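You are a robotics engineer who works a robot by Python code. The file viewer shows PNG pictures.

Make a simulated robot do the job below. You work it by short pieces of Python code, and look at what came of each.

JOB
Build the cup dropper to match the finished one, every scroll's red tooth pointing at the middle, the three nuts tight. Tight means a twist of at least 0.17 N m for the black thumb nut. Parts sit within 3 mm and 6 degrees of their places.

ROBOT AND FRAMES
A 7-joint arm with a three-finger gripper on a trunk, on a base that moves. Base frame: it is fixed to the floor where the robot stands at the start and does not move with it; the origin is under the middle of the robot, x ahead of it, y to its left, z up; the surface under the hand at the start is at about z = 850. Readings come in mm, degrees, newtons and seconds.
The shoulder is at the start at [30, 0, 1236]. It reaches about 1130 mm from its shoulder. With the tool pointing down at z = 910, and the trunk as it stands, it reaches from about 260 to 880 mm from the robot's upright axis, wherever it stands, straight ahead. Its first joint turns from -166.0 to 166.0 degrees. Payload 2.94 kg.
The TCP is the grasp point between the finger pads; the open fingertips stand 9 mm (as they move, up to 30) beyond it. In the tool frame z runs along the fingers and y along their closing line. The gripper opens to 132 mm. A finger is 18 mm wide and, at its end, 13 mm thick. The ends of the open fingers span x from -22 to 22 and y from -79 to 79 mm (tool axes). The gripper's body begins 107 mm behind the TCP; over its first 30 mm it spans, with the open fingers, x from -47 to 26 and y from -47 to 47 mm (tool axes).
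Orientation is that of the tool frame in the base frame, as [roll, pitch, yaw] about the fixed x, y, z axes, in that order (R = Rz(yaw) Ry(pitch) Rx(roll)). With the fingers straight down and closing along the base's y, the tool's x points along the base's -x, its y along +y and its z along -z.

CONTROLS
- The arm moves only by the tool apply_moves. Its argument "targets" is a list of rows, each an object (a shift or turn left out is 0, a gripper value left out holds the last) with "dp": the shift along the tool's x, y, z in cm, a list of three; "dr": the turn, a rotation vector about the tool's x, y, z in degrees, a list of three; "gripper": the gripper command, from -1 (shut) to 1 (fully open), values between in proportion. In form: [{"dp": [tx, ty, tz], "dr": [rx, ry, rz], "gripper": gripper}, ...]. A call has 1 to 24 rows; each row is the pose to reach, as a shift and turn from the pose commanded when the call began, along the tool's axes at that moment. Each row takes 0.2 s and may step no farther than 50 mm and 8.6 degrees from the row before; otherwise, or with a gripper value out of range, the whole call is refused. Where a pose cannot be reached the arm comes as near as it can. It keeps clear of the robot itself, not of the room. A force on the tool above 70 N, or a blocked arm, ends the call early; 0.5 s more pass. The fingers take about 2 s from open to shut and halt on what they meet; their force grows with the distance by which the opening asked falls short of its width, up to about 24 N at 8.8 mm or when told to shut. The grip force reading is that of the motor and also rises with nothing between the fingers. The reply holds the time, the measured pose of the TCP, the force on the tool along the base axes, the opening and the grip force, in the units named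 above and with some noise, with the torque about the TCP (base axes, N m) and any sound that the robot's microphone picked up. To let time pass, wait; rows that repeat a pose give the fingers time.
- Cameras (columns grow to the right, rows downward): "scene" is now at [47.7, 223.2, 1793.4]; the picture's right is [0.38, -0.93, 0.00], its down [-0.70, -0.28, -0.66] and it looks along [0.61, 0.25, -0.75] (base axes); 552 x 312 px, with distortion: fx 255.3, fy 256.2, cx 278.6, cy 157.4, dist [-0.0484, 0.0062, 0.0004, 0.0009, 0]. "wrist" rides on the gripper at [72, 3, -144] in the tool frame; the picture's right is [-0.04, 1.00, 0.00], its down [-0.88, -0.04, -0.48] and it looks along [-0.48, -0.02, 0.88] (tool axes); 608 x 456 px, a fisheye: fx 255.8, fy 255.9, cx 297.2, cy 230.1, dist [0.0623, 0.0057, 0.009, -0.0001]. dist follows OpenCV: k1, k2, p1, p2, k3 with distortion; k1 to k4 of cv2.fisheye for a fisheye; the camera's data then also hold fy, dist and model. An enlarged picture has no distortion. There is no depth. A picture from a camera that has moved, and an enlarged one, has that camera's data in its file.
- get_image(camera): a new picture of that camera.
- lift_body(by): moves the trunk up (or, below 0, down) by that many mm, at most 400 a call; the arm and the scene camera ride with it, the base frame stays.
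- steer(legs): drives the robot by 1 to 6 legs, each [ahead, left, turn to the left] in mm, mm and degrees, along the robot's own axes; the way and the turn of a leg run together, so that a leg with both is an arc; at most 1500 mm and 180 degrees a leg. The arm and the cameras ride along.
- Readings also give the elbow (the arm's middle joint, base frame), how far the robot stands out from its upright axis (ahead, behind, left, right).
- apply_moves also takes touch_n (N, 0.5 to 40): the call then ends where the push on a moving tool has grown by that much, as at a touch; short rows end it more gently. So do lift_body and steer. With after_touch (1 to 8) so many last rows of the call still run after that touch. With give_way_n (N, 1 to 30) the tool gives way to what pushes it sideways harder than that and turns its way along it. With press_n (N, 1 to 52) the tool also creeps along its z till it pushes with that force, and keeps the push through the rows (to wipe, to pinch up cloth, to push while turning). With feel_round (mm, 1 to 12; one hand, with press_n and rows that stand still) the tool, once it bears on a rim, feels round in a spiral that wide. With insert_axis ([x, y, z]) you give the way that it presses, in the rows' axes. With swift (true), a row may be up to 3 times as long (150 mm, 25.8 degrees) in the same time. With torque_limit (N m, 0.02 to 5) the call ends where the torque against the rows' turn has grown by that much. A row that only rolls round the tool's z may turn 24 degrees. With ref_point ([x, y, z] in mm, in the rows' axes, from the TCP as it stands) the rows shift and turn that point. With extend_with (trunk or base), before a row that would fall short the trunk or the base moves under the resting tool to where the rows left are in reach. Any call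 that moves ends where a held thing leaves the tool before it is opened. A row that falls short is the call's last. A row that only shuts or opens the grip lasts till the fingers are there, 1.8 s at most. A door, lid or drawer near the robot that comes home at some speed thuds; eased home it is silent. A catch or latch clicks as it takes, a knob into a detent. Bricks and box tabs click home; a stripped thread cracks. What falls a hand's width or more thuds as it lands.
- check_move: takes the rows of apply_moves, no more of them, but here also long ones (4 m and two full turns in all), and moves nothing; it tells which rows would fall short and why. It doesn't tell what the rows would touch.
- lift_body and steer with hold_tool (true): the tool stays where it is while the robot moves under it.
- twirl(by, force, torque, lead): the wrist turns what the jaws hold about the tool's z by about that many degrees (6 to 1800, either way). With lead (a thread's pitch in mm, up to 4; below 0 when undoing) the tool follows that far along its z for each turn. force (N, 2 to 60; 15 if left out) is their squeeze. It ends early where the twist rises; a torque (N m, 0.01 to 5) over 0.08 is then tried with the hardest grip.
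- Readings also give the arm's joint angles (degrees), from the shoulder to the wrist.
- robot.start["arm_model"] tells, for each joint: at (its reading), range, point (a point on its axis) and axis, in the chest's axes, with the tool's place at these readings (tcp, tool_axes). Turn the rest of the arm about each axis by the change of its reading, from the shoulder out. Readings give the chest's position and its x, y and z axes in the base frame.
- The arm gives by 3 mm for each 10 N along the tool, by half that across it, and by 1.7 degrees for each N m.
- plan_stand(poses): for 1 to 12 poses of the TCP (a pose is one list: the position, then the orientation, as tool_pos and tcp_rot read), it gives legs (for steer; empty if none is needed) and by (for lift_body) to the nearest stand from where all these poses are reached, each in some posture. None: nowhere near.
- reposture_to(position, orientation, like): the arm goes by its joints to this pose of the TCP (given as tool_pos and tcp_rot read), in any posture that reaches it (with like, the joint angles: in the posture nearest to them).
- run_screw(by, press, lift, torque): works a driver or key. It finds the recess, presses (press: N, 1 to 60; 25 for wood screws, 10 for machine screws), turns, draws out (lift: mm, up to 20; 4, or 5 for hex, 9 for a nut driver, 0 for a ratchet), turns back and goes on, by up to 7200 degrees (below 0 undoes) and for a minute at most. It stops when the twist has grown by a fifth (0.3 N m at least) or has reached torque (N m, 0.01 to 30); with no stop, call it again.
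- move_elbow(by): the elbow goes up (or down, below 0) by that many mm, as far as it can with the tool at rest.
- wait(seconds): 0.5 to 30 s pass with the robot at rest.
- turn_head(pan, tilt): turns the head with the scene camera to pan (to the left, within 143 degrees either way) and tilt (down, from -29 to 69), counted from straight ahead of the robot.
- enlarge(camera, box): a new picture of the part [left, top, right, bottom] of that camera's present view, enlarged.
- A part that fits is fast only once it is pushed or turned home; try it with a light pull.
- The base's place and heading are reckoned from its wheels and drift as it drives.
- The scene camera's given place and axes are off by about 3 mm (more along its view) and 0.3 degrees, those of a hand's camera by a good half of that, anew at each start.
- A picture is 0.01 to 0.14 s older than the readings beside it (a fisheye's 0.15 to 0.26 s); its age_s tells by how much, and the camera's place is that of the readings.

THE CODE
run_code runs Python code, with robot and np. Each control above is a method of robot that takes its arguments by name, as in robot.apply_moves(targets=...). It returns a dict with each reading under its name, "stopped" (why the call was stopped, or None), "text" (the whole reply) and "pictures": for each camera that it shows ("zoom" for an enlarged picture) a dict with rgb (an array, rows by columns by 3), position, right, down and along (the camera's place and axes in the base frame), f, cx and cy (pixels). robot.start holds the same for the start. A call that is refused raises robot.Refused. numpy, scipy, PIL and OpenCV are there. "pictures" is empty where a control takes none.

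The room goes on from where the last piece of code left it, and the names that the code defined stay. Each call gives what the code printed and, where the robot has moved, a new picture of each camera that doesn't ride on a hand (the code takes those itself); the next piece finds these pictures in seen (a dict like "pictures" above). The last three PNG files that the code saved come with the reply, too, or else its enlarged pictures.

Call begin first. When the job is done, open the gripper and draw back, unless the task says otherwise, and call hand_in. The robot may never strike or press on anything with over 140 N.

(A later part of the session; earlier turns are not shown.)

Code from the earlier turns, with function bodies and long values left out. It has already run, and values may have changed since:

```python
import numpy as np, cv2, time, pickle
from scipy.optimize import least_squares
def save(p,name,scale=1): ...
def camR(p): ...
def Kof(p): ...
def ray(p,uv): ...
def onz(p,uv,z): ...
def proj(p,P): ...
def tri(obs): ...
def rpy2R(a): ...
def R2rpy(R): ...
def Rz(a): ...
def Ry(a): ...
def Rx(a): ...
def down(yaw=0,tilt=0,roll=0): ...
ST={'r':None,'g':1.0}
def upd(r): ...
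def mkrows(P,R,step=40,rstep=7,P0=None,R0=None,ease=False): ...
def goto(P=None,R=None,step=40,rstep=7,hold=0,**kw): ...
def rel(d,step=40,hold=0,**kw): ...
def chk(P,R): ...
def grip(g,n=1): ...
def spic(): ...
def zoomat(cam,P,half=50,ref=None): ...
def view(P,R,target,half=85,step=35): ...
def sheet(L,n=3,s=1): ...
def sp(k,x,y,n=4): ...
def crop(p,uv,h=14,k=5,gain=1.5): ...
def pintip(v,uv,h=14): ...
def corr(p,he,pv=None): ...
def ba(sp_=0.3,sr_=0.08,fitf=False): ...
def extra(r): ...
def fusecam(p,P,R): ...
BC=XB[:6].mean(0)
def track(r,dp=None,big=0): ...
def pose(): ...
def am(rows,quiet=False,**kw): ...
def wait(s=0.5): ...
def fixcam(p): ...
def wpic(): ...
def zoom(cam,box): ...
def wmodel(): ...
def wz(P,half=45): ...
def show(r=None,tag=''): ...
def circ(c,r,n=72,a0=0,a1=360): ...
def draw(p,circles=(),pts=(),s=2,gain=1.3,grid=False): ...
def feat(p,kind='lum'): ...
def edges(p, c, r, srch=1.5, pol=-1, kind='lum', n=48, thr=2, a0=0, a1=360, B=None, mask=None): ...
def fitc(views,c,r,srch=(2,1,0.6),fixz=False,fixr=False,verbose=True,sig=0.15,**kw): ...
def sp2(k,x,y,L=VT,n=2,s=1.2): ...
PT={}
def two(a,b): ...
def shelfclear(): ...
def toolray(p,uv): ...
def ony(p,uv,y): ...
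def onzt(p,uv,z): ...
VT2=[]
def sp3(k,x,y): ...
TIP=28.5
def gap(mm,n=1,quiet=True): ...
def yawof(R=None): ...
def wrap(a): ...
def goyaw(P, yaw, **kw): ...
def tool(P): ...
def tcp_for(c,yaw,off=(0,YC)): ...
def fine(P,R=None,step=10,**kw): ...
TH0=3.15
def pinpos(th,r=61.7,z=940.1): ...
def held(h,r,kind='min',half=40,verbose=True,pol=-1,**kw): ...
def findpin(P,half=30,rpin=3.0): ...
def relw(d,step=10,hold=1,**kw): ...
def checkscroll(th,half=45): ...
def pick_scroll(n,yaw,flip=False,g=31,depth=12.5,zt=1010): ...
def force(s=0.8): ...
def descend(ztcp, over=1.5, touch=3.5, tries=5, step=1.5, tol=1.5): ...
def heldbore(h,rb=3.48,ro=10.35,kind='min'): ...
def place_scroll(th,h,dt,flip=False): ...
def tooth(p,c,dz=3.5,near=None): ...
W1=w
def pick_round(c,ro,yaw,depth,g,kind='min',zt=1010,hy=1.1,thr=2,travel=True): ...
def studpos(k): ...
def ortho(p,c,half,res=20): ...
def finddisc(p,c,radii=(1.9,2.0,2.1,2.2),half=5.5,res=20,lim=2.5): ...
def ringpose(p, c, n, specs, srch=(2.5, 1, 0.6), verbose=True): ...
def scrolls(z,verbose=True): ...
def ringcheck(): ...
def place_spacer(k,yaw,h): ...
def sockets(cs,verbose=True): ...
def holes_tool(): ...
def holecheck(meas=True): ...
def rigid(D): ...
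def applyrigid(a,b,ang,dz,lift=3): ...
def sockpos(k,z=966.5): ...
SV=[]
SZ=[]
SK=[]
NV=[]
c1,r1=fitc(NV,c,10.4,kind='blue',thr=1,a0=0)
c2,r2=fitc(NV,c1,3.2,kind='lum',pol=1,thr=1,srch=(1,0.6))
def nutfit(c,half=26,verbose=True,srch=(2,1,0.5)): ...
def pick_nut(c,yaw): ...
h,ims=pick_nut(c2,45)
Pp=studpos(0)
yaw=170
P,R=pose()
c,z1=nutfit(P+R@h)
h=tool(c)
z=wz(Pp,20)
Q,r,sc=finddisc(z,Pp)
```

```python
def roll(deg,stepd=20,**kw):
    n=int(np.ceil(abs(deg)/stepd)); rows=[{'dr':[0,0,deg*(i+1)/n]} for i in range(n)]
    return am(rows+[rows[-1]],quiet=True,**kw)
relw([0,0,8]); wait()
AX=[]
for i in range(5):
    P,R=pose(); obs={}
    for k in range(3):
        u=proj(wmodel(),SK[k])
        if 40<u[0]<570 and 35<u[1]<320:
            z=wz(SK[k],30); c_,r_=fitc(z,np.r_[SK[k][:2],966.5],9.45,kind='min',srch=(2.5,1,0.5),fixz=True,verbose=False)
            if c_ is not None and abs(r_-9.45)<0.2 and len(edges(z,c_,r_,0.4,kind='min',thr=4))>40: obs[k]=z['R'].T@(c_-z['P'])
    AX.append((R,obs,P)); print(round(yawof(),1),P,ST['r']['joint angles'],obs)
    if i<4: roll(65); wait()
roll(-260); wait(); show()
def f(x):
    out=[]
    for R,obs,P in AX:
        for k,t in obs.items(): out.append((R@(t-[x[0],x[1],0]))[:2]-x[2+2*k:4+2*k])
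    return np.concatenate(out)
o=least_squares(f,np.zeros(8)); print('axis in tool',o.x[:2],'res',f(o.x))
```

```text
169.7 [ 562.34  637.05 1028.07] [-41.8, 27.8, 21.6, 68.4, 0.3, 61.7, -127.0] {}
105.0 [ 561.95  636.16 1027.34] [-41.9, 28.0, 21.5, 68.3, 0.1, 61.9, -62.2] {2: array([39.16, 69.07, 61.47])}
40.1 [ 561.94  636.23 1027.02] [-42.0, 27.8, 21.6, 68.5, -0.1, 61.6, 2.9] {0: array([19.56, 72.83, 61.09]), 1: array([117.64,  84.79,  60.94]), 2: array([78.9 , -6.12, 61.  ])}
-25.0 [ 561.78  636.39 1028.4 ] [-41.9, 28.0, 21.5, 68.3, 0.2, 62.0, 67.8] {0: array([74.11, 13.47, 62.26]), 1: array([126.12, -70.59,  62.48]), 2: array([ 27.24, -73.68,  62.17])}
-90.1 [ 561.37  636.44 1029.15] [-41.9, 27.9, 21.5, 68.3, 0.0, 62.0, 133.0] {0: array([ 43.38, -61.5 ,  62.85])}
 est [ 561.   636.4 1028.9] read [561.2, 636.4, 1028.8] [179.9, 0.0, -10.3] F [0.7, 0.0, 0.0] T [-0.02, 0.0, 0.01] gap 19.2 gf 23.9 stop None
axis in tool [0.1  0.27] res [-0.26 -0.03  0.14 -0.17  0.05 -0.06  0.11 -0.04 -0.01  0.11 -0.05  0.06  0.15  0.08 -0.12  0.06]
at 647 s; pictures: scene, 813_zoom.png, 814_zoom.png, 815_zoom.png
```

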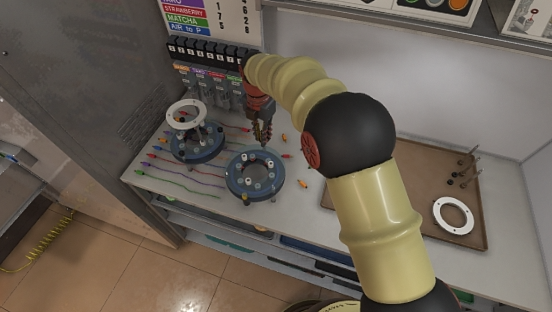

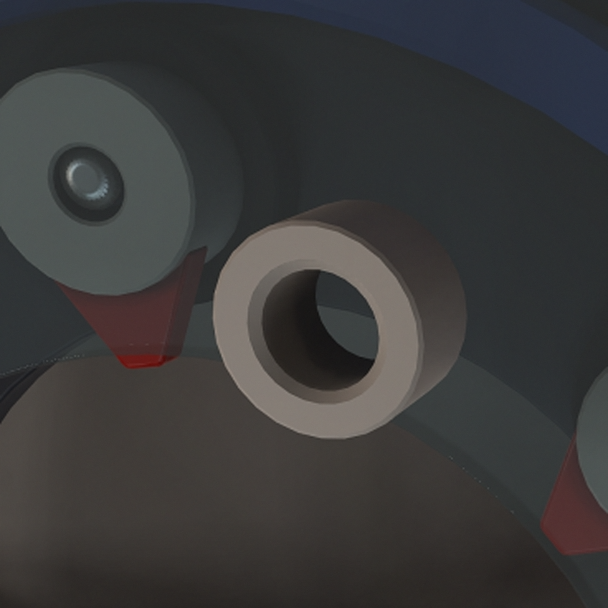

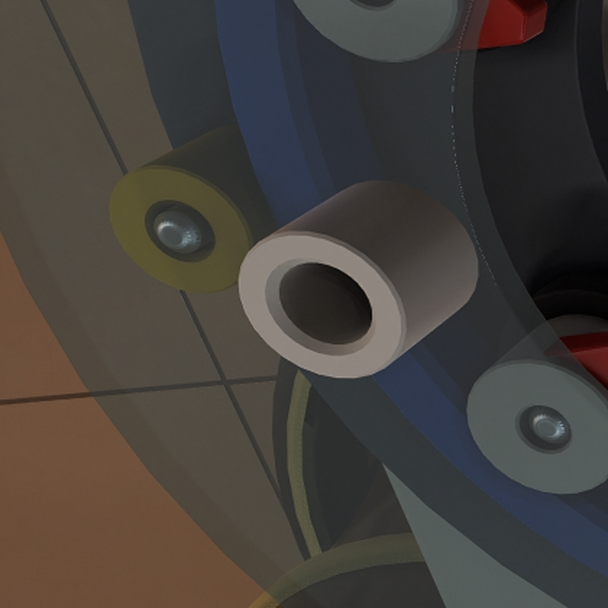

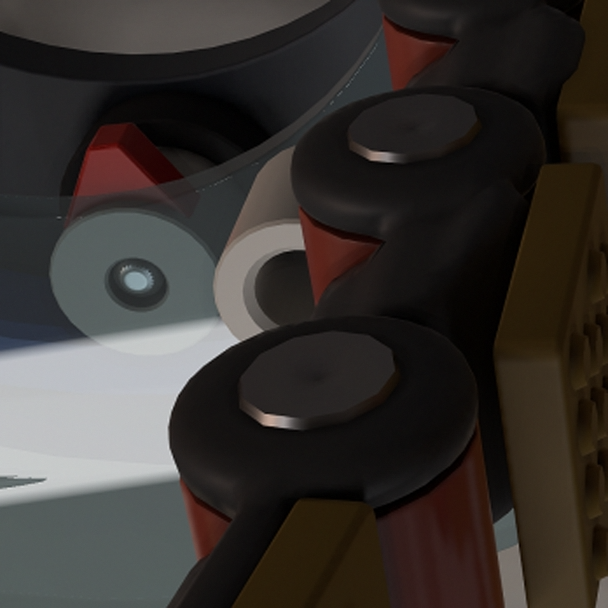

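```python
relw([0,0,-8]); wait()
P,R=pose(); c,z1=nutfit(P+R@h); h=tool(c); print(h)
z=wz(Pp,20); Q,r,sc=finddisc(z,Pp); print('stud',Q,Q-Pp,r,sc)
A=z['P']+z['R']@np.array([(h[0]+0.1)/2,(h[1]+0.27)/2,h[2]])
d=Q-A; relw([d[0],d[1],d[2]+13+3]); wait(); show()
r=relw([0,0,-12],step=0.6,hold=0,touch_n=3); wait(); show(r)
P,R=pose(); c,z1=nutfit(P+R@h); print(tool(c),'nut bottom z',c[2]-13)
save(draw(z1,[(c,3.73),(c,10.4)],s=1.3,gain=2),'a.png')
```

```text
circle [ 561.85  635.73 1000.26] r 3.73 n 48 inl 48 med 0.02
[ 0.52  0.74 20.77]
stud [570.73 634.35 962.  ] [ 0.55 -0.4   0.  ] 2.0 0.387267
 est [571.25 635.23 998.22] read [571.8, 635.5, 997.9] [179.9, 0.0, -10.3] F [0.7, 0.3, -0.2] T [-0.02, -0.03, 0.03] gap 19.2 gf 24.3 stop None
 est [570.6 634.9 986.7] read [570.6, 634.9, 986.7] [179.9, 0.0, -10.3] F [-3.0, 1.2, -0.2] T [0.01, 0.05, 0.0] gap 19.2 gf 23.7 stop stopped in row 19: the force on the tool changed by as much as was asked; the commanded pose now lies on the row's line, as far along as the tool got
  circle [570.97 635.02 965.93] r 3.73 n 48 inl 48 med 0.05
[ 0.04  0.72 21.69] nut bottom z 952.9305733151592
at 654 s; pictures: scene, a.png
```

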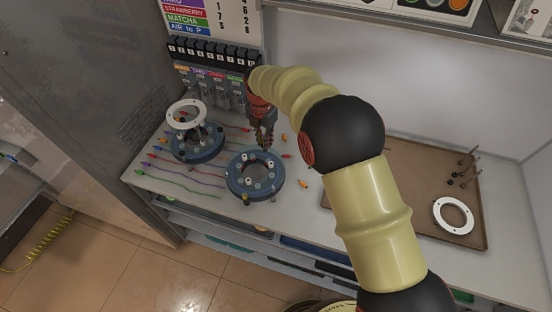

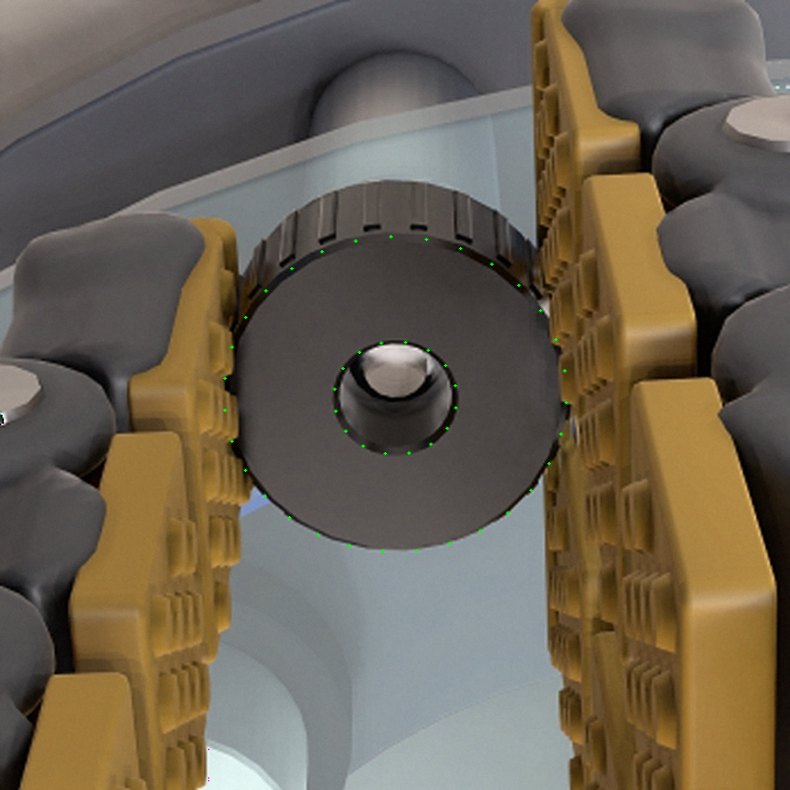

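```python
relw([-0.8,0.35,0]); print(force())
r=relw([0,0,-3],step=0.4,hold=0,touch_n=3); print(force()); show(r)
def turn(deg,stepd=12,lead=0.0,**kw):
    n=int(np.ceil(abs(deg)/stepd)); rows=[{'dr':[0,0,deg*(i+1)/n],**({'dp':[0,0,lead*deg*(i+1)/n/3600]} if lead else {})} for i in range(n)]
    return am(rows,**kw)
for i in range(3):
    r=turn(90,stepd=8,press_n=3,torque_limit=0.12); F=force(); show(r); print(ST['r']['joint angles'][6],F)
    if r['stopped']: break
P,R=pose(); c,z1=nutfit(P+R@h); print(tool(c),'nut bottom z',c[2]-13)
save(draw(z1,[(c,3.73),(c,10.4)],s=1.3,gain=2),'a.png')
```

```text
[ 2.8 -1.9 -0.2]
[ 3.2 -1.8  0.3]
 est [570.5 634.9 986.7] read [570.5, 634.9, 986.7] [179.9, -0.1, -10.3] F [3.1, -1.3, 0.5] T [0.0, -0.05, 0.0] gap 19.2 gf 24.1 stop stopped in row 6: the force on the tool changed by as much as was asked; the commanded pose now lies on the row's line, as far along as the tool got
 est [570.8 634.9 986.5] read [570.8, 634.9, 986.5] [-179.8, -0.2, -99.8] F [2.4, -1.5, 2.2] T [0.01, -0.03, 0.01] gap 19.2 gf 23.6 stop None
-37.2 [ 2.8 -1.8  2. ]
 est [570.69 635.08 986.36] read [570.8, 634.5, 986.2] [-179.8, 0.1, 169.9] F [1.3, -2.5, 3.9] T [-0.04, -0.01, 0.01] gap 19.2 gf 23.7 stop None
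52.7 [ 1.6 -2.5  4.1]
 est [570.3 635.8 986.3] read [570.3, 635.8, 986.3] [179.8, 0.1, 80.1] F [3.3, -2.0, 3.0] T [0.05, -0.07, 0.06] gap 19.2 gf 24.6 stop None
142.6 [ 3.8 -1.9  1.8]
  circle [570.84 635.34 965.53] r 3.73 n 48 inl 48 med 0.03
[ 0.11  0.73 21.1 ] nut bottom z 952.5324079091761
at 669 s; pictures: scene, a.png
```

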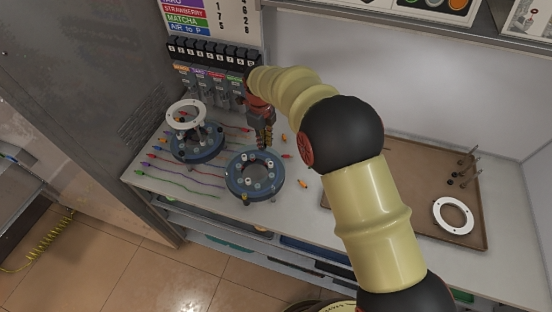

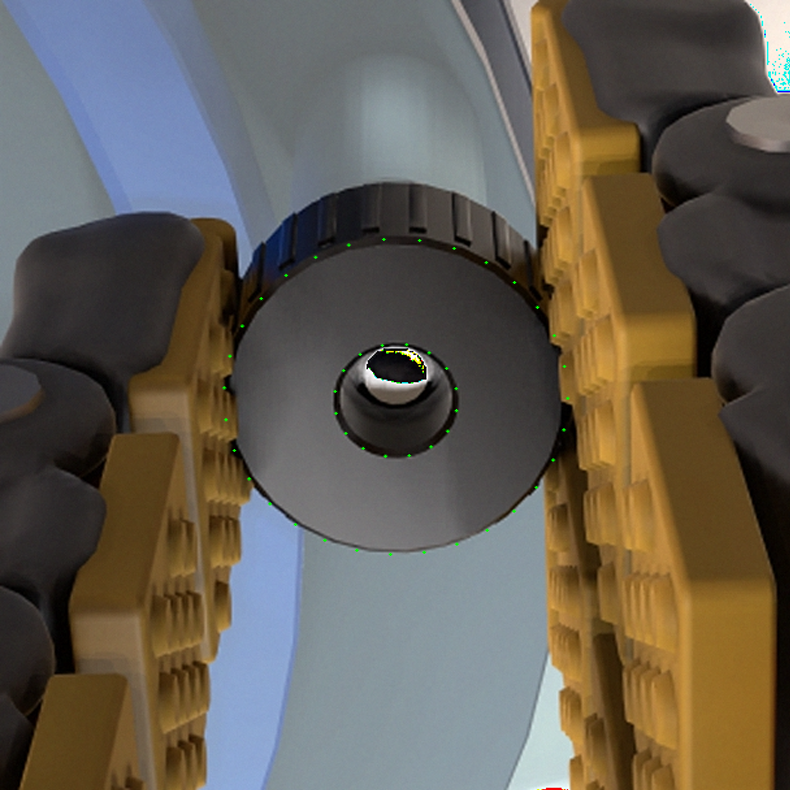

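```python
_draw=draw
def draw(p,circles=(),pts=(),s=2,gain=1.3): return _draw(p,circles,pts,s,float(gain))
relw([0.42,-0.26,0.6]); print(force())
r=relw([0,0,1.5],step=0.5,hold=1); print(force()); show(r)
P,R=pose(); c,z1=nutfit(P+R@h); print(tool(c))
r=relw([0,0,-1.5],step=0.5,hold=1); print(force()); show(r)
```

```text
[ 3.1 -2.2  2.7]
[ 2.9  1.9 -2.8]
 est [570.4  635.54 987.58] read [570.4, 635.8, 986.2] [-180.0, 0.1, 80.1] F [3.7, -0.1, -1.6] T [0.02, 0.06, 0.02] gap 19.2 gf 23.9 stop None
  circle [571.03 635.56 966.81] r 3.73 n 48 inl 48 med 0.01
[ 0.3   0.73 20.63]
[ 0.2 -3.1  2.7]
 est [570.24 635.52 986.02] read [570.3, 635.8, 986.2] [179.8, 0.2, 80.1] F [0.7, -2.8, 2.2] T [0.01, -0.03, 0.03] gap 19.2 gf 24.1 stop None
at 674 s; pictures: scene, 845_zoom.png
```

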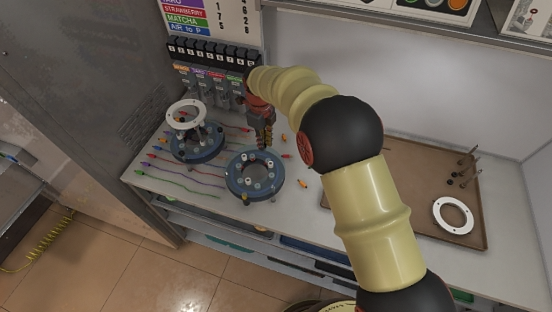

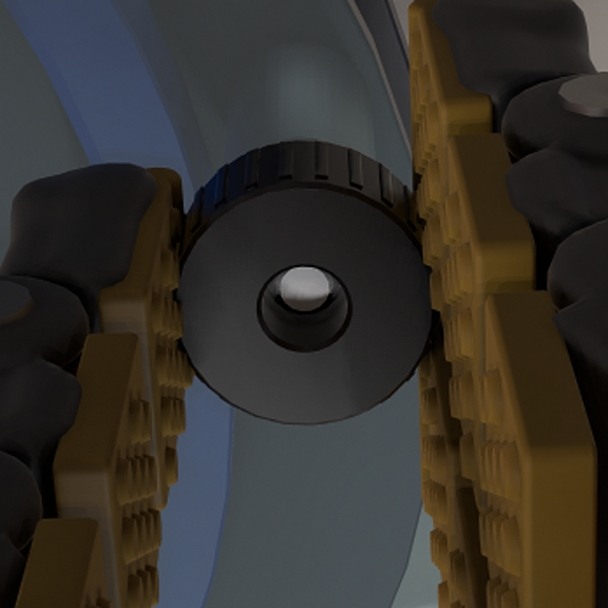

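```python
relw([0.3,-0.2,0.8])
r=robot.twirl(by=720,force=15,torque=0.24,lead=0.9); track(r); print(r['text'])
P,R=pose(); z=wz(P+R@h,30); save(draw(z,s=1.3,gain=2),'a.png')
```

```text
t: 718.7
tool_pos: [571.1, 633.7, 983.5]
tcp_rot: [-179.8, -0.1, 80.0]
wrist_force: [0.4, -0.2, 0.0]
mean force: [-0.33, 0.68, 0.05]
ft_torque: [-0.02, -0.02, 0.01]
finger_gap: 29.1
grasp_force: 0.1
joint angles: [-41.3, 30.5, 23.0, 68.1, 0.3, 57.9, 142.3]
elbow: [290.5, 377.9, 1438.9]
trunk travel left (down, up): [-210.0, 330.0]
robot x, y, heading: [25.5, 162.2, 0.8]
stands out: [619.0, 293.0, 557.0, 270.0]
chest position: [29.3, 168.3, 1146.0]
chest axes: [[0.9998, 0.0174, -0.0046], [-0.0174, 0.9998, -0.0045], [0.0046, 0.0046, 1.0]]
head pan, tilt: [20.1, 55.1]
fingers rolled: 720.0
strokes: 5
at 719 s; pictures: scene, a.png
```

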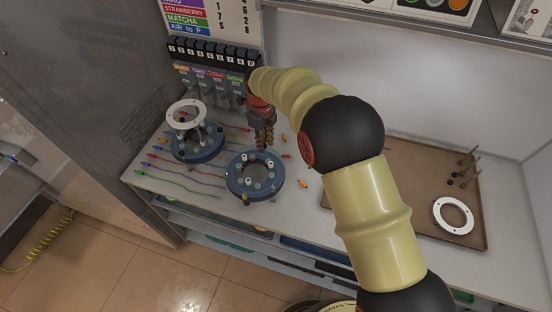

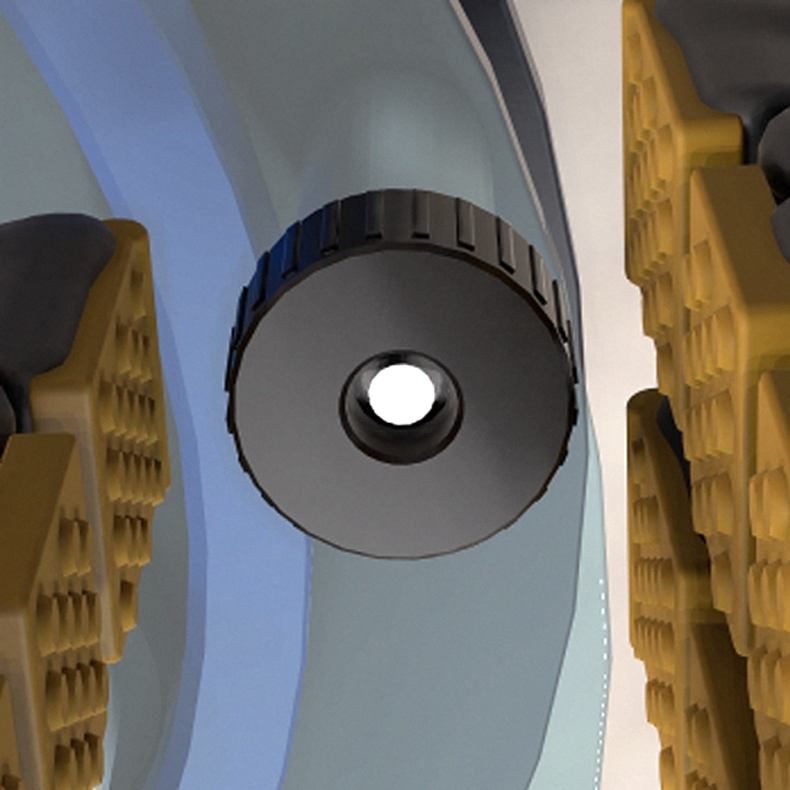

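```python
def twirl(by,**kw):
    r=robot.twirl(by=by,**kw); track(r); extra(r); show(r); return r
r=twirl(720,force=15,torque=0.24,lead=1.0)
P,R=pose(); z=wz(P+R@h,30); save(draw(z,s=1.3,gain=2),'a.png')
```

```text
>> mean force: [0.65, 0.78, 0.14] | fingers rolled: 150.0 | strokes: 3 | stopped: the twist at the wrist rose to the torque asked for
 est [570.8 633.8 983.6] read [570.8, 633.8, 983.6] [180.0, 0.0, 114.3] F [0.9, -0.8, -0.4] T [-0.06, 0.0, 0.01] gap 29.6 gf 0.0 stop the twist at the wrist rose to the torque asked for
at 742 s; pictures: scene, a.png
```

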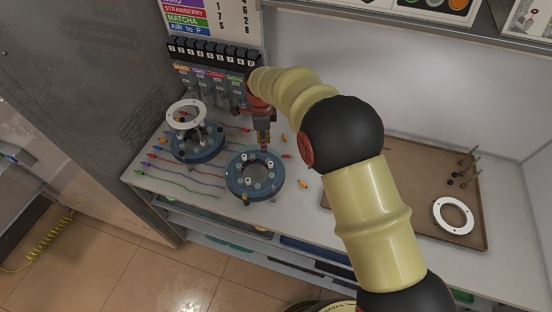

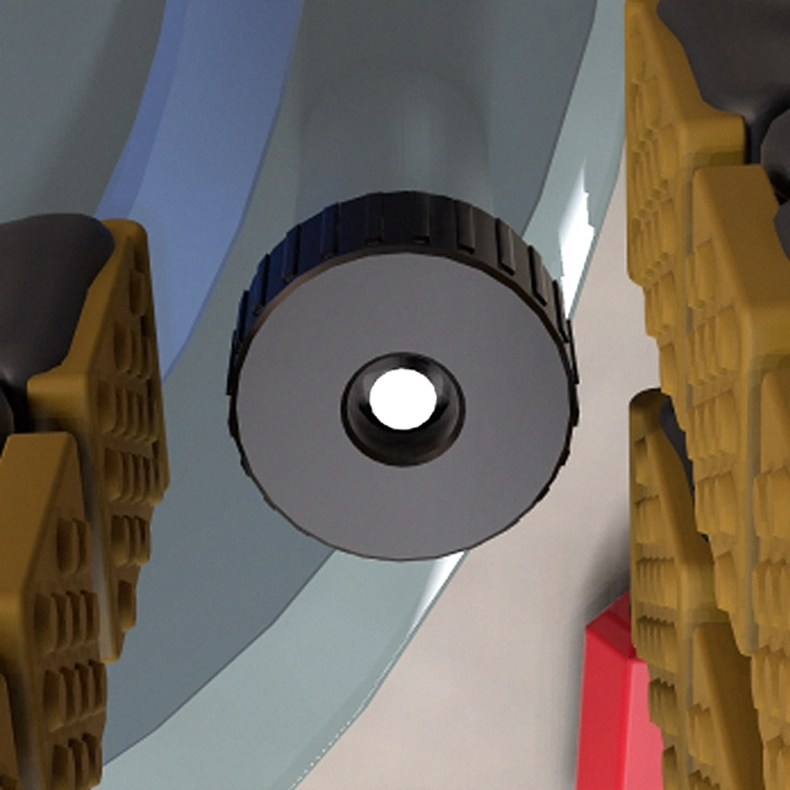

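```python
def torque(n=4):
    T=[wait(0.5)['ft_torque'][2] for i in range(n)]; return float(np.mean(T))
def verify(aim=0.21,stepd=1.0,nmax=25):
    T0=torque(4); gap(0); print('zero %.3f gripped %.3f'%(T0,torque(3)),force(0.5),ST['r']['finger_gap'])
    P,R=pose(); za=wz(P+R@h,30); tot=0; log=[]
    for i in range(nmax):
        r=am([{'dr':[0,0,stepd]}],quiet=True); tot+=stepd; t=r['ft_torque'][2]; 
        T=np.mean([t,torque(2)]) -T0; log.append((tot,round(t,2),round(T,3)))
        if T>aim: break
    print(log); print('held',torque(4)-T0); zb=wz(P+R@h,30)
    return za,zb
za,zb=verify(); save(sheet([draw(za,s=1,gain=2),draw(zb,s=1,gain=2)],2),'a.png')
```

```text
zero -0.010 gripped 0.063 [1.  1.8 0.4] 19.5
[(1.0, 0.21, np.float64(0.173)), (2.0, 0.16, np.float64(0.132)), (3.0, 0.22, np.float64(0.153)), (4.0, 0.27, np.float64(0.19)), (5.0, 0.25, np.float64(0.185)), (6.0, 0.24, np.float64(0.2)), (7.0, 0.25, np.float64(0.198)), (8.0, 0.17, np.float64(0.15)), (9.0, 0.27, np.float64(0.213))]
held 0.0075
at 762 s; pictures: scene, a.png
```

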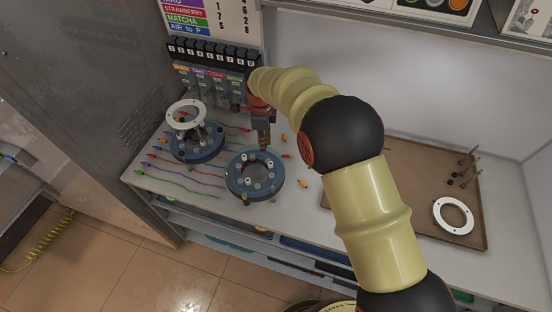

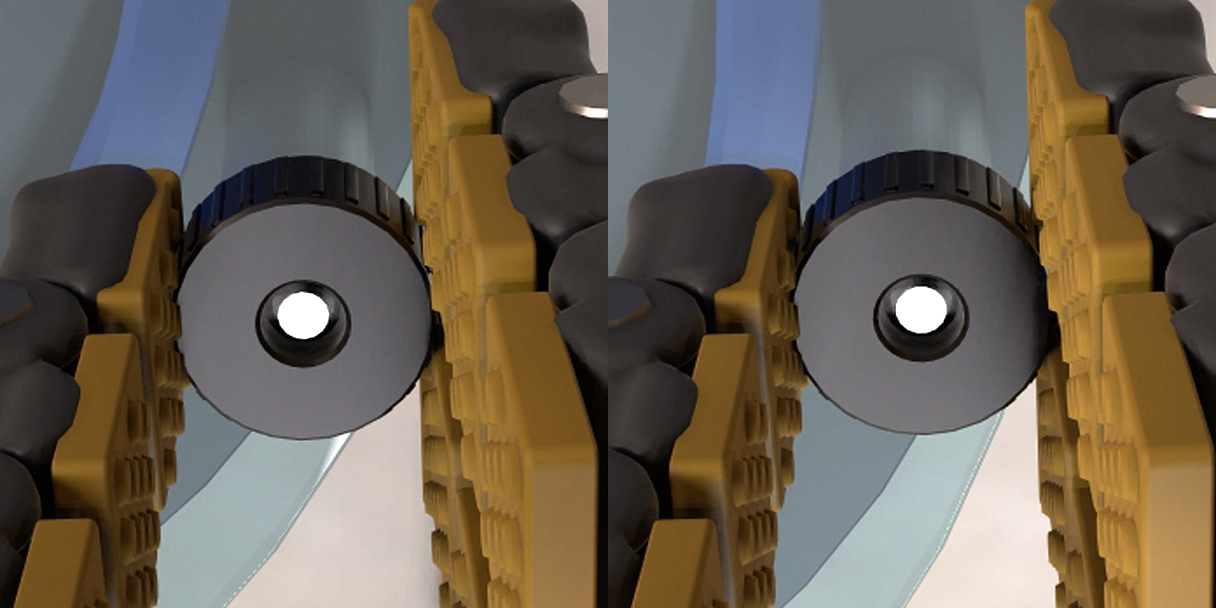

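```python
gap(30); relw([0,0,45],step=15)
def basecheck():
    goyaw(np.r_[BC[:2]+[45,0],1050],0); fine(np.r_[BC[:2]+[45,0],1045],down(0)); wait(); D=[]
    for k in range(3):
        z=wz(sockpos(k),30); c_,r_=fitc(z,sockpos(k),9.45,kind='min',srch=(4,2,1,0.5),fixz=True,verbose=False); D.append((sockpos(k),c_)); print('  socket',k,c_[:2]-sockpos(k)[:2],'%.2f'%r_)
    a,b,ang=rigid(D); print('  shift',b-a,'turn %.2f'%ang); return D
D=basecheck()
z=wz(np.r_[BC[:2],945],105); scrolls(z); save(draw(z,s=1.6),'a.png')
```

```text
socket 0 [-0.75 -1.72] 11.49
  socket 1 [0.29 0.45] 9.30
  socket 2 [ 0.15 -0.38] 9.33
  shift [-0.1  -0.55] turn -0.21
  scroll 33 [-0.09 -0.68] r 9.43 21 tooth 1.9 BAD
  scroll 93 [ 0.78 -0.66] r 10.43 48 tooth -0.4 
  scroll 153 [0.17 0.13] r 10.42 48 tooth 3.8 
  scroll 213 [-0.05 -0.36] r 10.32 48 tooth 0.8 
  scroll 273 [ 0.54 -0.97] r 10.32 48 tooth -0.4 
  scroll 333 [ 0.22 -0.69] r 10.36 40 tooth -1.4
at 768 s; pictures: scene, a.png
```

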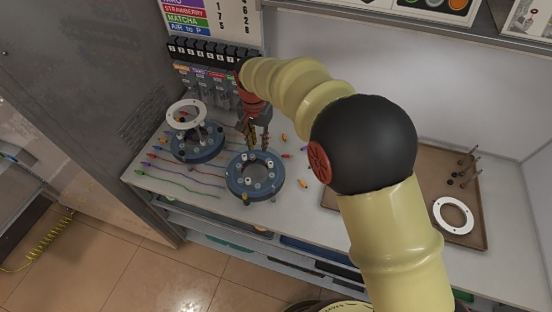

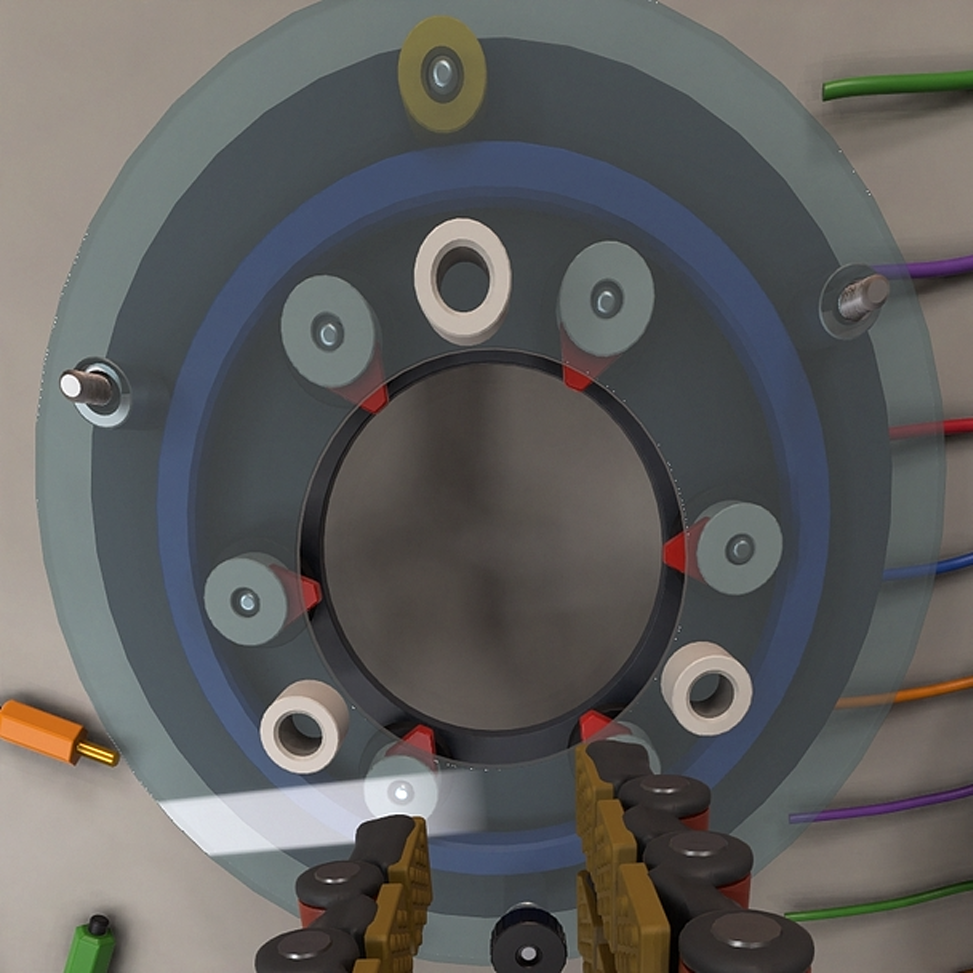

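```python
gap(29)
goyaw([560,400,1030],-40); goyaw([680,100,1000],-87)
RV=[]
for Q in ([700,20,985],[790,20,975],[760,-10,960]):
    goto(Q,down(-87),step=25,hold=1,touch_n=6); wait(); print(shelfclear()); RV.append(zoom('wrist',[150,130,480,370]))
save(sheet([draw(v,s=1.3,gain=1.5) for v in RV],2),'a.png')
```

```text
55
36
53
at 786 s; pictures: scene, a.png
```

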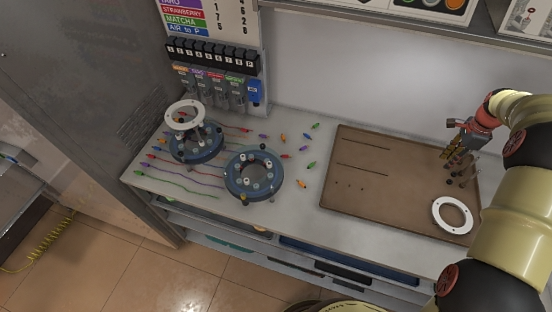

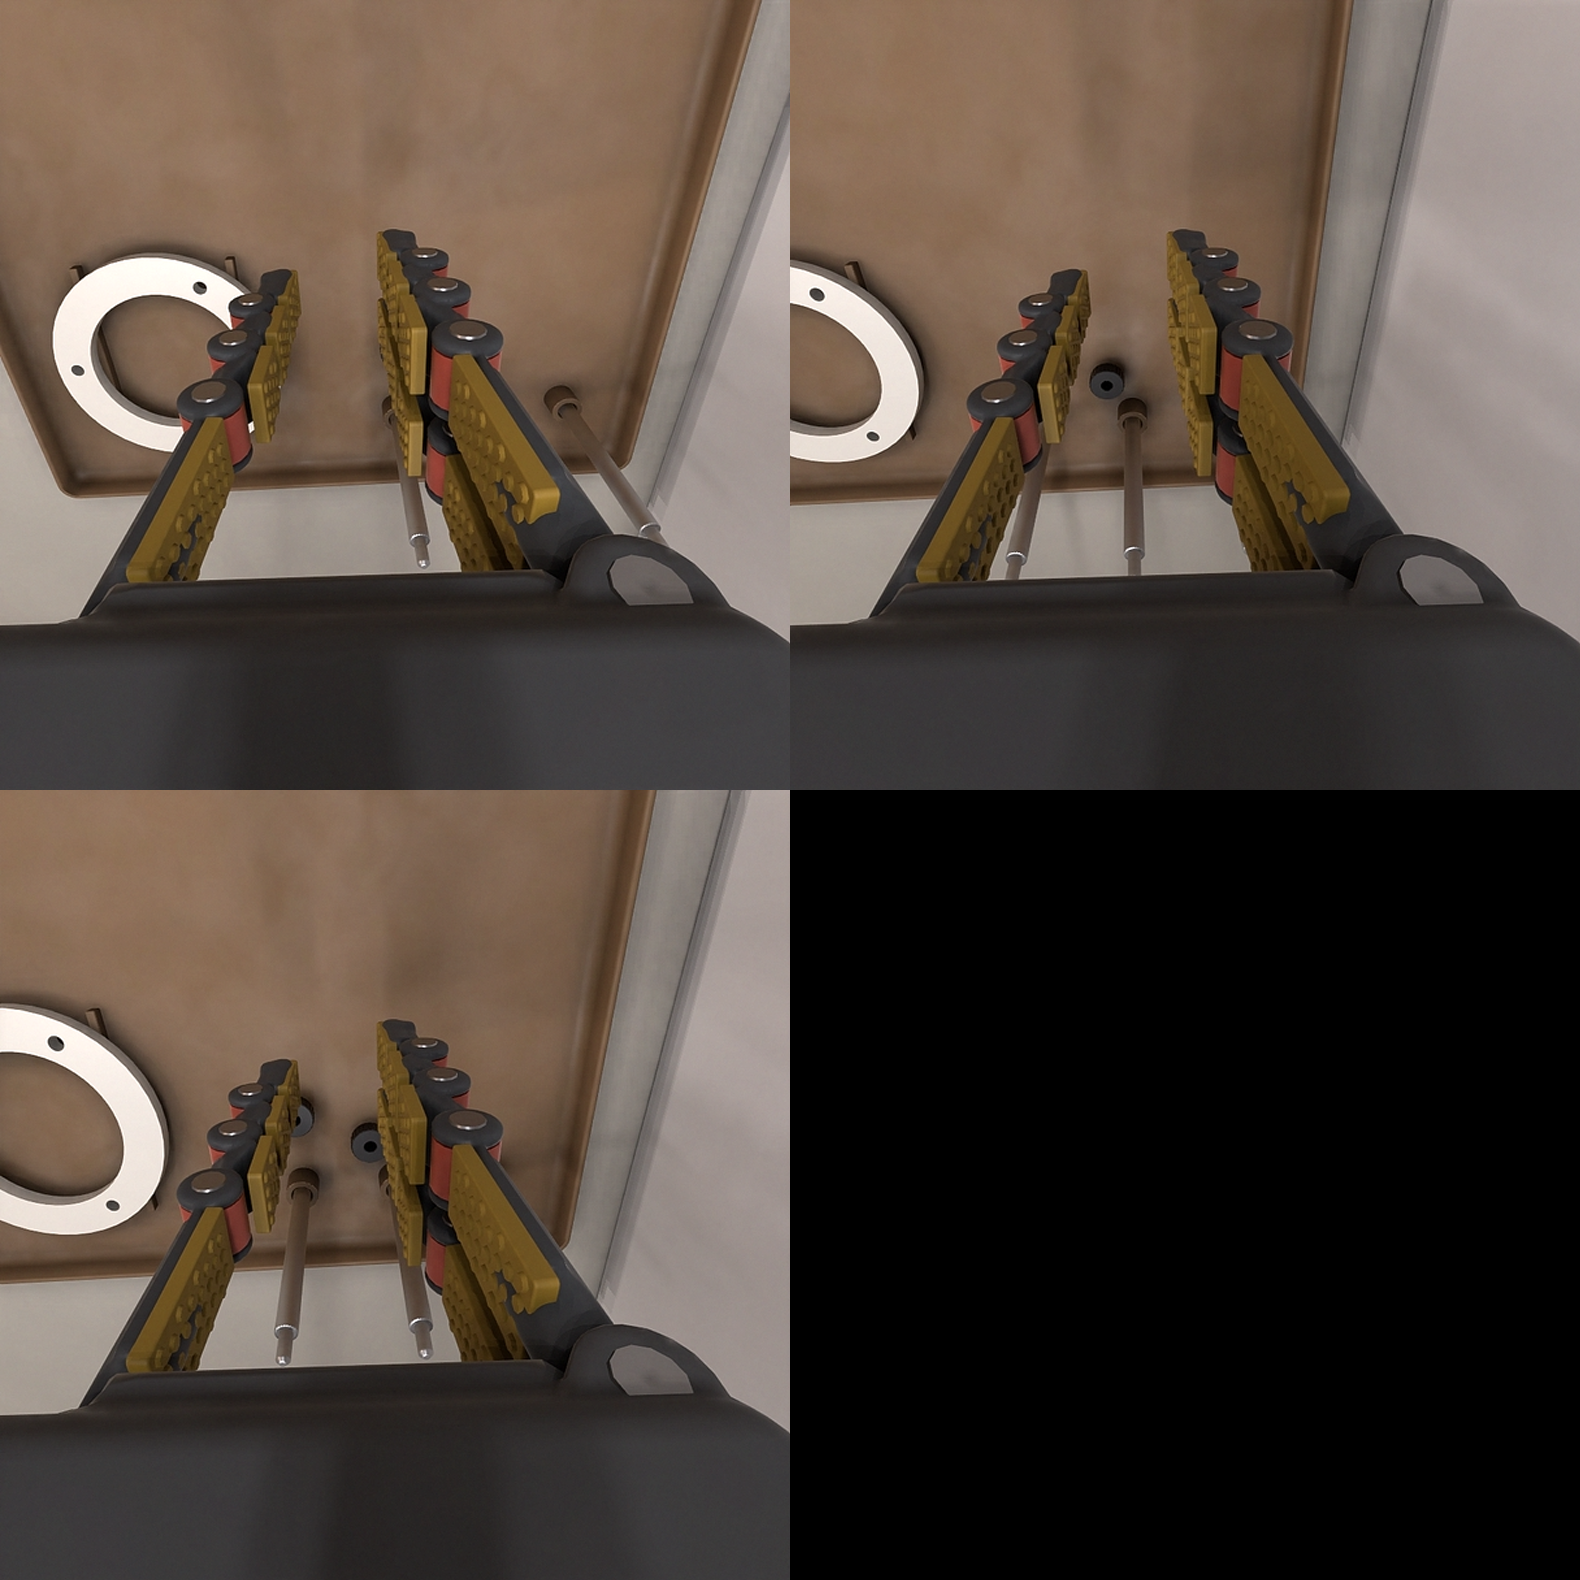

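```python
def sp4(k,x,y): return sp2(k,x,y,RV,2,1.3)
def v4(x,y): return (VT2[4],np.array([x,y])/2)
def w1(x,y): return (W1,np.array([x,y])/2)
print('r0 top',tri([sp4(0,423,564),sp4(2,283,1360),v4(141,963)]))
print('r0 sh',tri([sp4(0,420,540),sp4(1,1015,557),sp4(2,286,1331),v4(164,914)]))
print('r0 hold',tri([sp4(2,302,1192),v4(282,672)]))
print('r1 top',tri([sp4(2,426,1354),v4(221,1168),w1(171,125)]))
print('r1 sh',tri([sp4(1,1134,554),sp4(2,421,1326),v4(238,1116),w1(211,127)]))
print('r1 hold',tri([sp4(1,1132,420),v4(328,843),w1(372,151)]))
print('r2 sh',tri([sp4(0,651,527),w1(208,347)]))
print('r2 hold',tri([sp4(0,566,409),v4(369,990),w1(362,282)]))
print('nutC',tri([sp4(1,1107,385),sp4(2,370,1146),v4(421,791),w1(443,123)]))
print('nutB',tri([v4(465,653),w1(511,27)]))
# finger geometry: knuckle-3 cap and the base pivot in the tool frame
v=RV[0]
for n,u in [('k3L',(208,394)),('k3R',(467,331)),('k2L',(233,338)),('k1L',(251,300))]:
    o,d=toolray(v,np.array(u)/1.3); x=11 if n[-1]=='L' else 24; print(n,o+d*(x-o[0])/d[0])
for n,u in [('link outer L',(78,618)),('link outer L mid',(130,520)),('k3 outer',(178,405))]:
    o,d=toolray(v,np.array(u)/1.3); x=9; print(n,o+d*(x-o[0])/d[0])
```

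```text
r0 top (array([ 739.02, -106.23,  977.01]), array([0.44, 0.29, 0.16]))
r0 sh (array([ 739.01, -106.15,  963.9 ]), array([0.81, 0.53, 0.55, 0.52]))
r0 hold (array([ 738.8 , -105.54,  866.41]), array([0.38, 0.38]))
r1 top (array([ 793.34, -102.09,  976.81]), array([0.49, 0.23, 0.28]))
r1 sh (array([ 793.42, -102.14,  964.19]), array([1.68, 0.24, 0.8 , 1.06]))
r1 hold (array([ 793.67, -101.78,  866.38]), array([0.64, 0.35, 0.81]))
r2 sh (array([847.84, -96.97, 965.19]), array([1.29, 1.29]))
r2 hold (array([847.53, -97.06, 867.5 ]), array([1.1 , 0.78, 1.37]))
nutC (array([777.67, -74.46, 866.59]), array([1.24, 0.4 , 0.42, 0.47]))
nutB (array([735.46, -58.08, 866.67]), array([0., 0.]))
k3L [ 11.   -27.67 -52.32]
k3R [ 24.    28.8  -51.97]
k2L [ 11.   -27.13 -25.97]
k1L [ 11.   -26.29  -0.7 ]
link outer L [   9.    -33.96 -102.1 ]
link outer L mid [  9.   -33.14 -85.47]
k3 outer [  9.   -34.53 -53.26]
at 786 s; pictures: none, as the robot has not moved
```

```python
yaw=-50; c=np.array([735.5,-58.1,866.2]); gap(29)
goto([730,10,940],down(yaw),step=20); 
fine(tcp_for(c,yaw)+[0,0,45],down(yaw),step=10,touch_n=4); wait(); show()
h,ims=pick_nut(c,yaw)
relw([-10,80,0],step=20,touch_n=5); goto([640,150,1000],step=30)
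def over_stud(k,h):
    Pp=studpos(k); az=np.degrees(np.arctan2(Pp[1]-162,Pp[0]-25.5)); yaw=az+130
    P,R=pose(); goto([min(P[0],600),P[1],1040])
    goyaw(tcp_for(Pp,yaw,h[:2])+[0,0,80]+Rz(yaw)[:,0]*8,yaw)
    fine(tcp_for(Pp,yaw,h[:2])+[0,0,h[2]+13+24]+Rz(yaw)[:,0]*8,down(yaw)); wait(); print(ST['r']['joint angles'])
    P,R=pose(); c,z1=nutfit(P+R@h); h=tool(c); print(h)
    z=wz(Pp,20); Q,r,sc=finddisc(z,Pp); print('stud',Q,Q-Pp,r,sc)
    A=z['P']+z['R']@np.array([(h[0]+0.1)/2,(h[1]+0.27)/2,h[2]])
    return h,Q-A,[draw(z1,[(c,3.73),(c,10.4),(c-[0,0,9.7],10.4)],s=1,gain=2),draw(z,[(Q,r)],[Pp],s=1)]
h,d,ims2=over_stud(2,h)
save(sheet(ims+ims2,4,0.62),'a.png')
```

```text
est [736.07 -59.19 911.32] read [736.4, -59.4, 911.5] [-179.8, 0.3, 130.3] F [-1.0, 0.9, -0.1] T [0.01, -0.01, 0.02] gap 29.5 gf 0.1 stop None
  circle [736.82 -57.71 866.2 ] r 3.73 n 48 inl 27 med 0.20
 est [735.74 -58.53 886.9 ] read [736.0, -59.0, 886.8] [180.0, -0.4, 129.8] F [-0.6, -0.6, 0.6] T [-0.01, 0.02, 0.02] gap 19.6 gf 24.2 stop None
  circle [736.64 -58.69 905.72] r 3.73 n 48 inl 41 med 0.04
held [-0.59  1.24 20.55]
[-45.1, 5.3, 30.5, 94.4, -0.4, 49.6, -127.2]
  circle [423.32 545.81 998.97] r 3.73 n 48 inl 48 med 0.05
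[-0.6   1.22 20.62]
stud [431.6  544.16 962.  ] [0.2  0.05 0.  ] 2.0 0.48588753
at 814 s; pictures: scene, a.png
```

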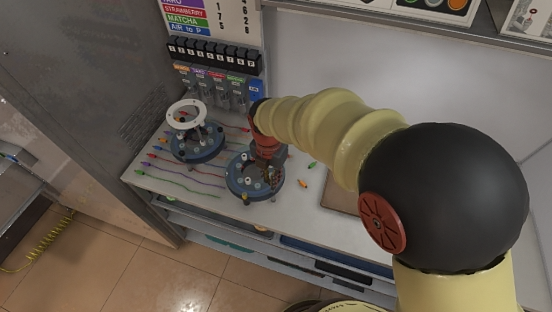

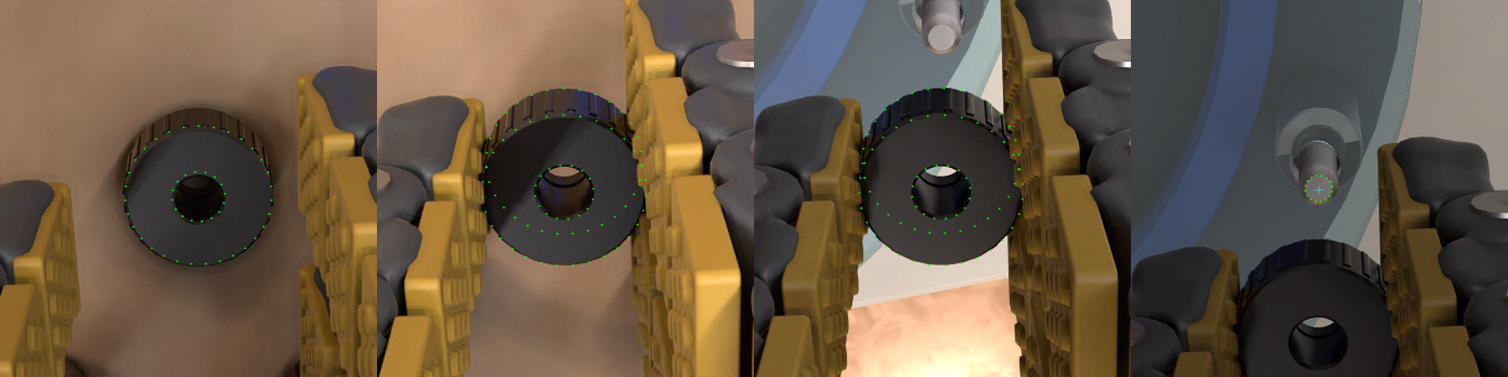

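```python
AXT=np.array([0.1,0.27,0])
def start_nut(h,d):
    P,R=pose(); e=np.r_[h[:2],0]-AXT
    d=d-R@e/2
    relw([d[0],d[1],d[2]+13+3]); wait()
    for i in range(4):
        r=relw([0,0,-13],step=0.7,hold=0,touch_n=3.5); F=force(); P,R=pose(); zb=(P+R@h)[2]-13; print('  nut bottom %.1f'%zb,F)
        if np.linalg.norm(F[:2])>1.5: relw(np.r_[F[:2]*0.12,0])
        if zb<954.2: break
    assert zb<954.5
    for i in range(3):
        r=turn(90,stepd=8,press_n=3,torque_limit=0.12,ref_point=[float(e[0]),float(e[1]),0]); F=force(); print('  turn',ST['r']['tool_pos'],ST['r']['joint angles'][6],F,r['stopped'])
        if r['stopped']: break
    relw([0,0,2.1],step=0.6); F=force(); print('  pull',F); relw([0,0,-1.3],step=0.6); print('  ',force())
    return F
F=start_nut(h,d)
P,R=pose(); c,z1=nutfit(P+R@h); print(tool(c)); save(draw(z1,[(c,3.73),(c,10.4)],s=1.2,gain=2),'a.png')
```

```text
nut bottom 952.1 [-1.9  0.8 -0.6]
  turn [432.1, 543.7, 986.0] -38.2 [-2.3  0.4  2.9] None
  turn [431.1, 543.0, 983.7] 51.8 [1.6 3.6 2.5] None
  turn [431.5, 545.2, 985.6] 142.2 [2.8 0.3 2.5] None
  pull [ 4.9 -0.1 -1.3]
   [ 3.8 -0.9  2.2]
  circle [432.07 544.21 964.79] r 3.73 n 48 inl 48 med 0.03
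[-0.71  1.25 20.65]
at 835 s; pictures: scene, a.png
```

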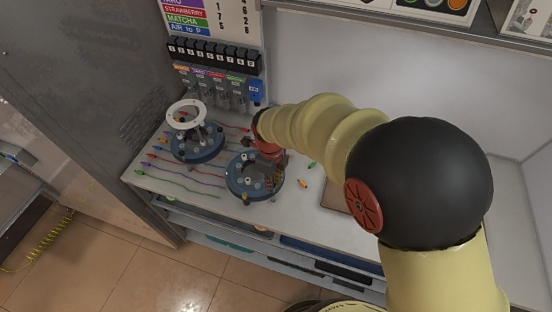

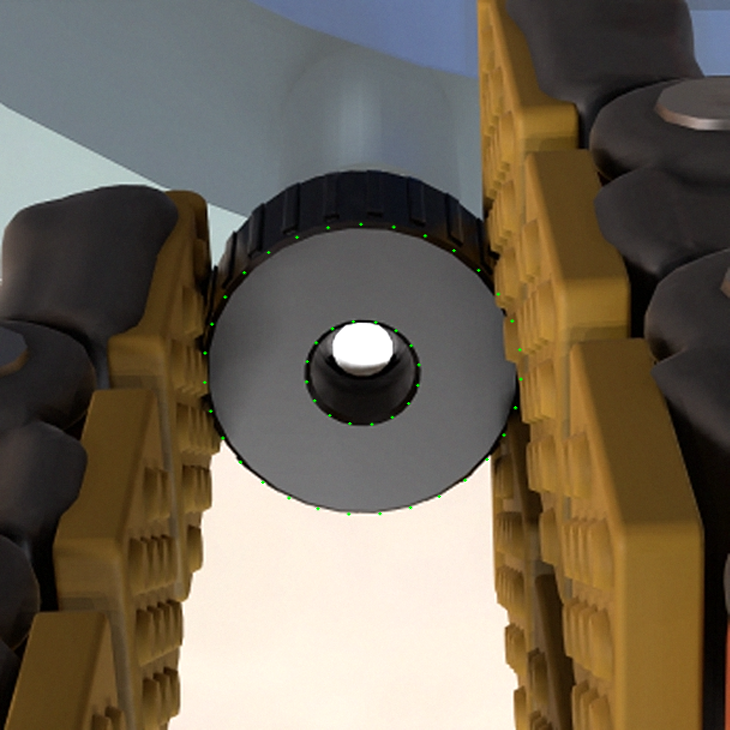

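```python
def centre_on_nut(ztop,hz=21.0):
    for i in range(2):
        P,R=pose(); c=np.r_[(P+R@[0,0.6,0])[:2],ztop]; c,z=nutfit(c,verbose=False); t=tool(c); print('  nut in tool',t)
        e=t-np.array([0.1,0.45,hz])
        if np.linalg.norm(e[:2])<0.45 and abs(e[2])<1: break
        d=R@e; am(mkrows(P+d+[0,0,3],R,10,7,P,R)+mkrows(P+d,R,10,7,P,R)*2,quiet=True); wait()
    return z
gap(29); wait(); centre_on_nut(965.2)
r=twirl(720,force=15,torque=0.24,lead=1.0)
if not r['stopped']: r=twirl(540,force=15,torque=0.24,lead=1.0)
P,R=pose(); z=wz(P+R@h,30); save(draw(z,s=1.2,gain=2),'a.png')
```

```text
nut in tool [-0.67  1.42 20.44]
  nut in tool [ 0.11  0.38 20.6 ]
   >> mean force: [0.18, 0.72, -0.15] | fingers rolled: 720.0 | strokes: 5
 est [430.8 544.3 983.6] read [430.8, 544.3, 983.6] [180.0, 0.6, 83.3] F [0.0, 1.3, 0.3] T [-0.01, 0.01, 0.02] gap 30.1 gf 0.0 stop None
   >> mean force: [-0.61, -0.55, -0.34] | fingers rolled: 149.0 | strokes: 3 | stopped: the twist at the wrist rose to the torque asked for
 est [430.6 543.9 982.8] read [430.6, 543.9, 982.8] [-179.4, 0.5, 107.4] F [0.0, -0.3, 1.1] T [-0.01, -0.01, 0.0] gap 29.2 gf 0.2 stop the twist at the wrist rose to the torque asked for
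at 907 s; pictures: scene, a.png
```

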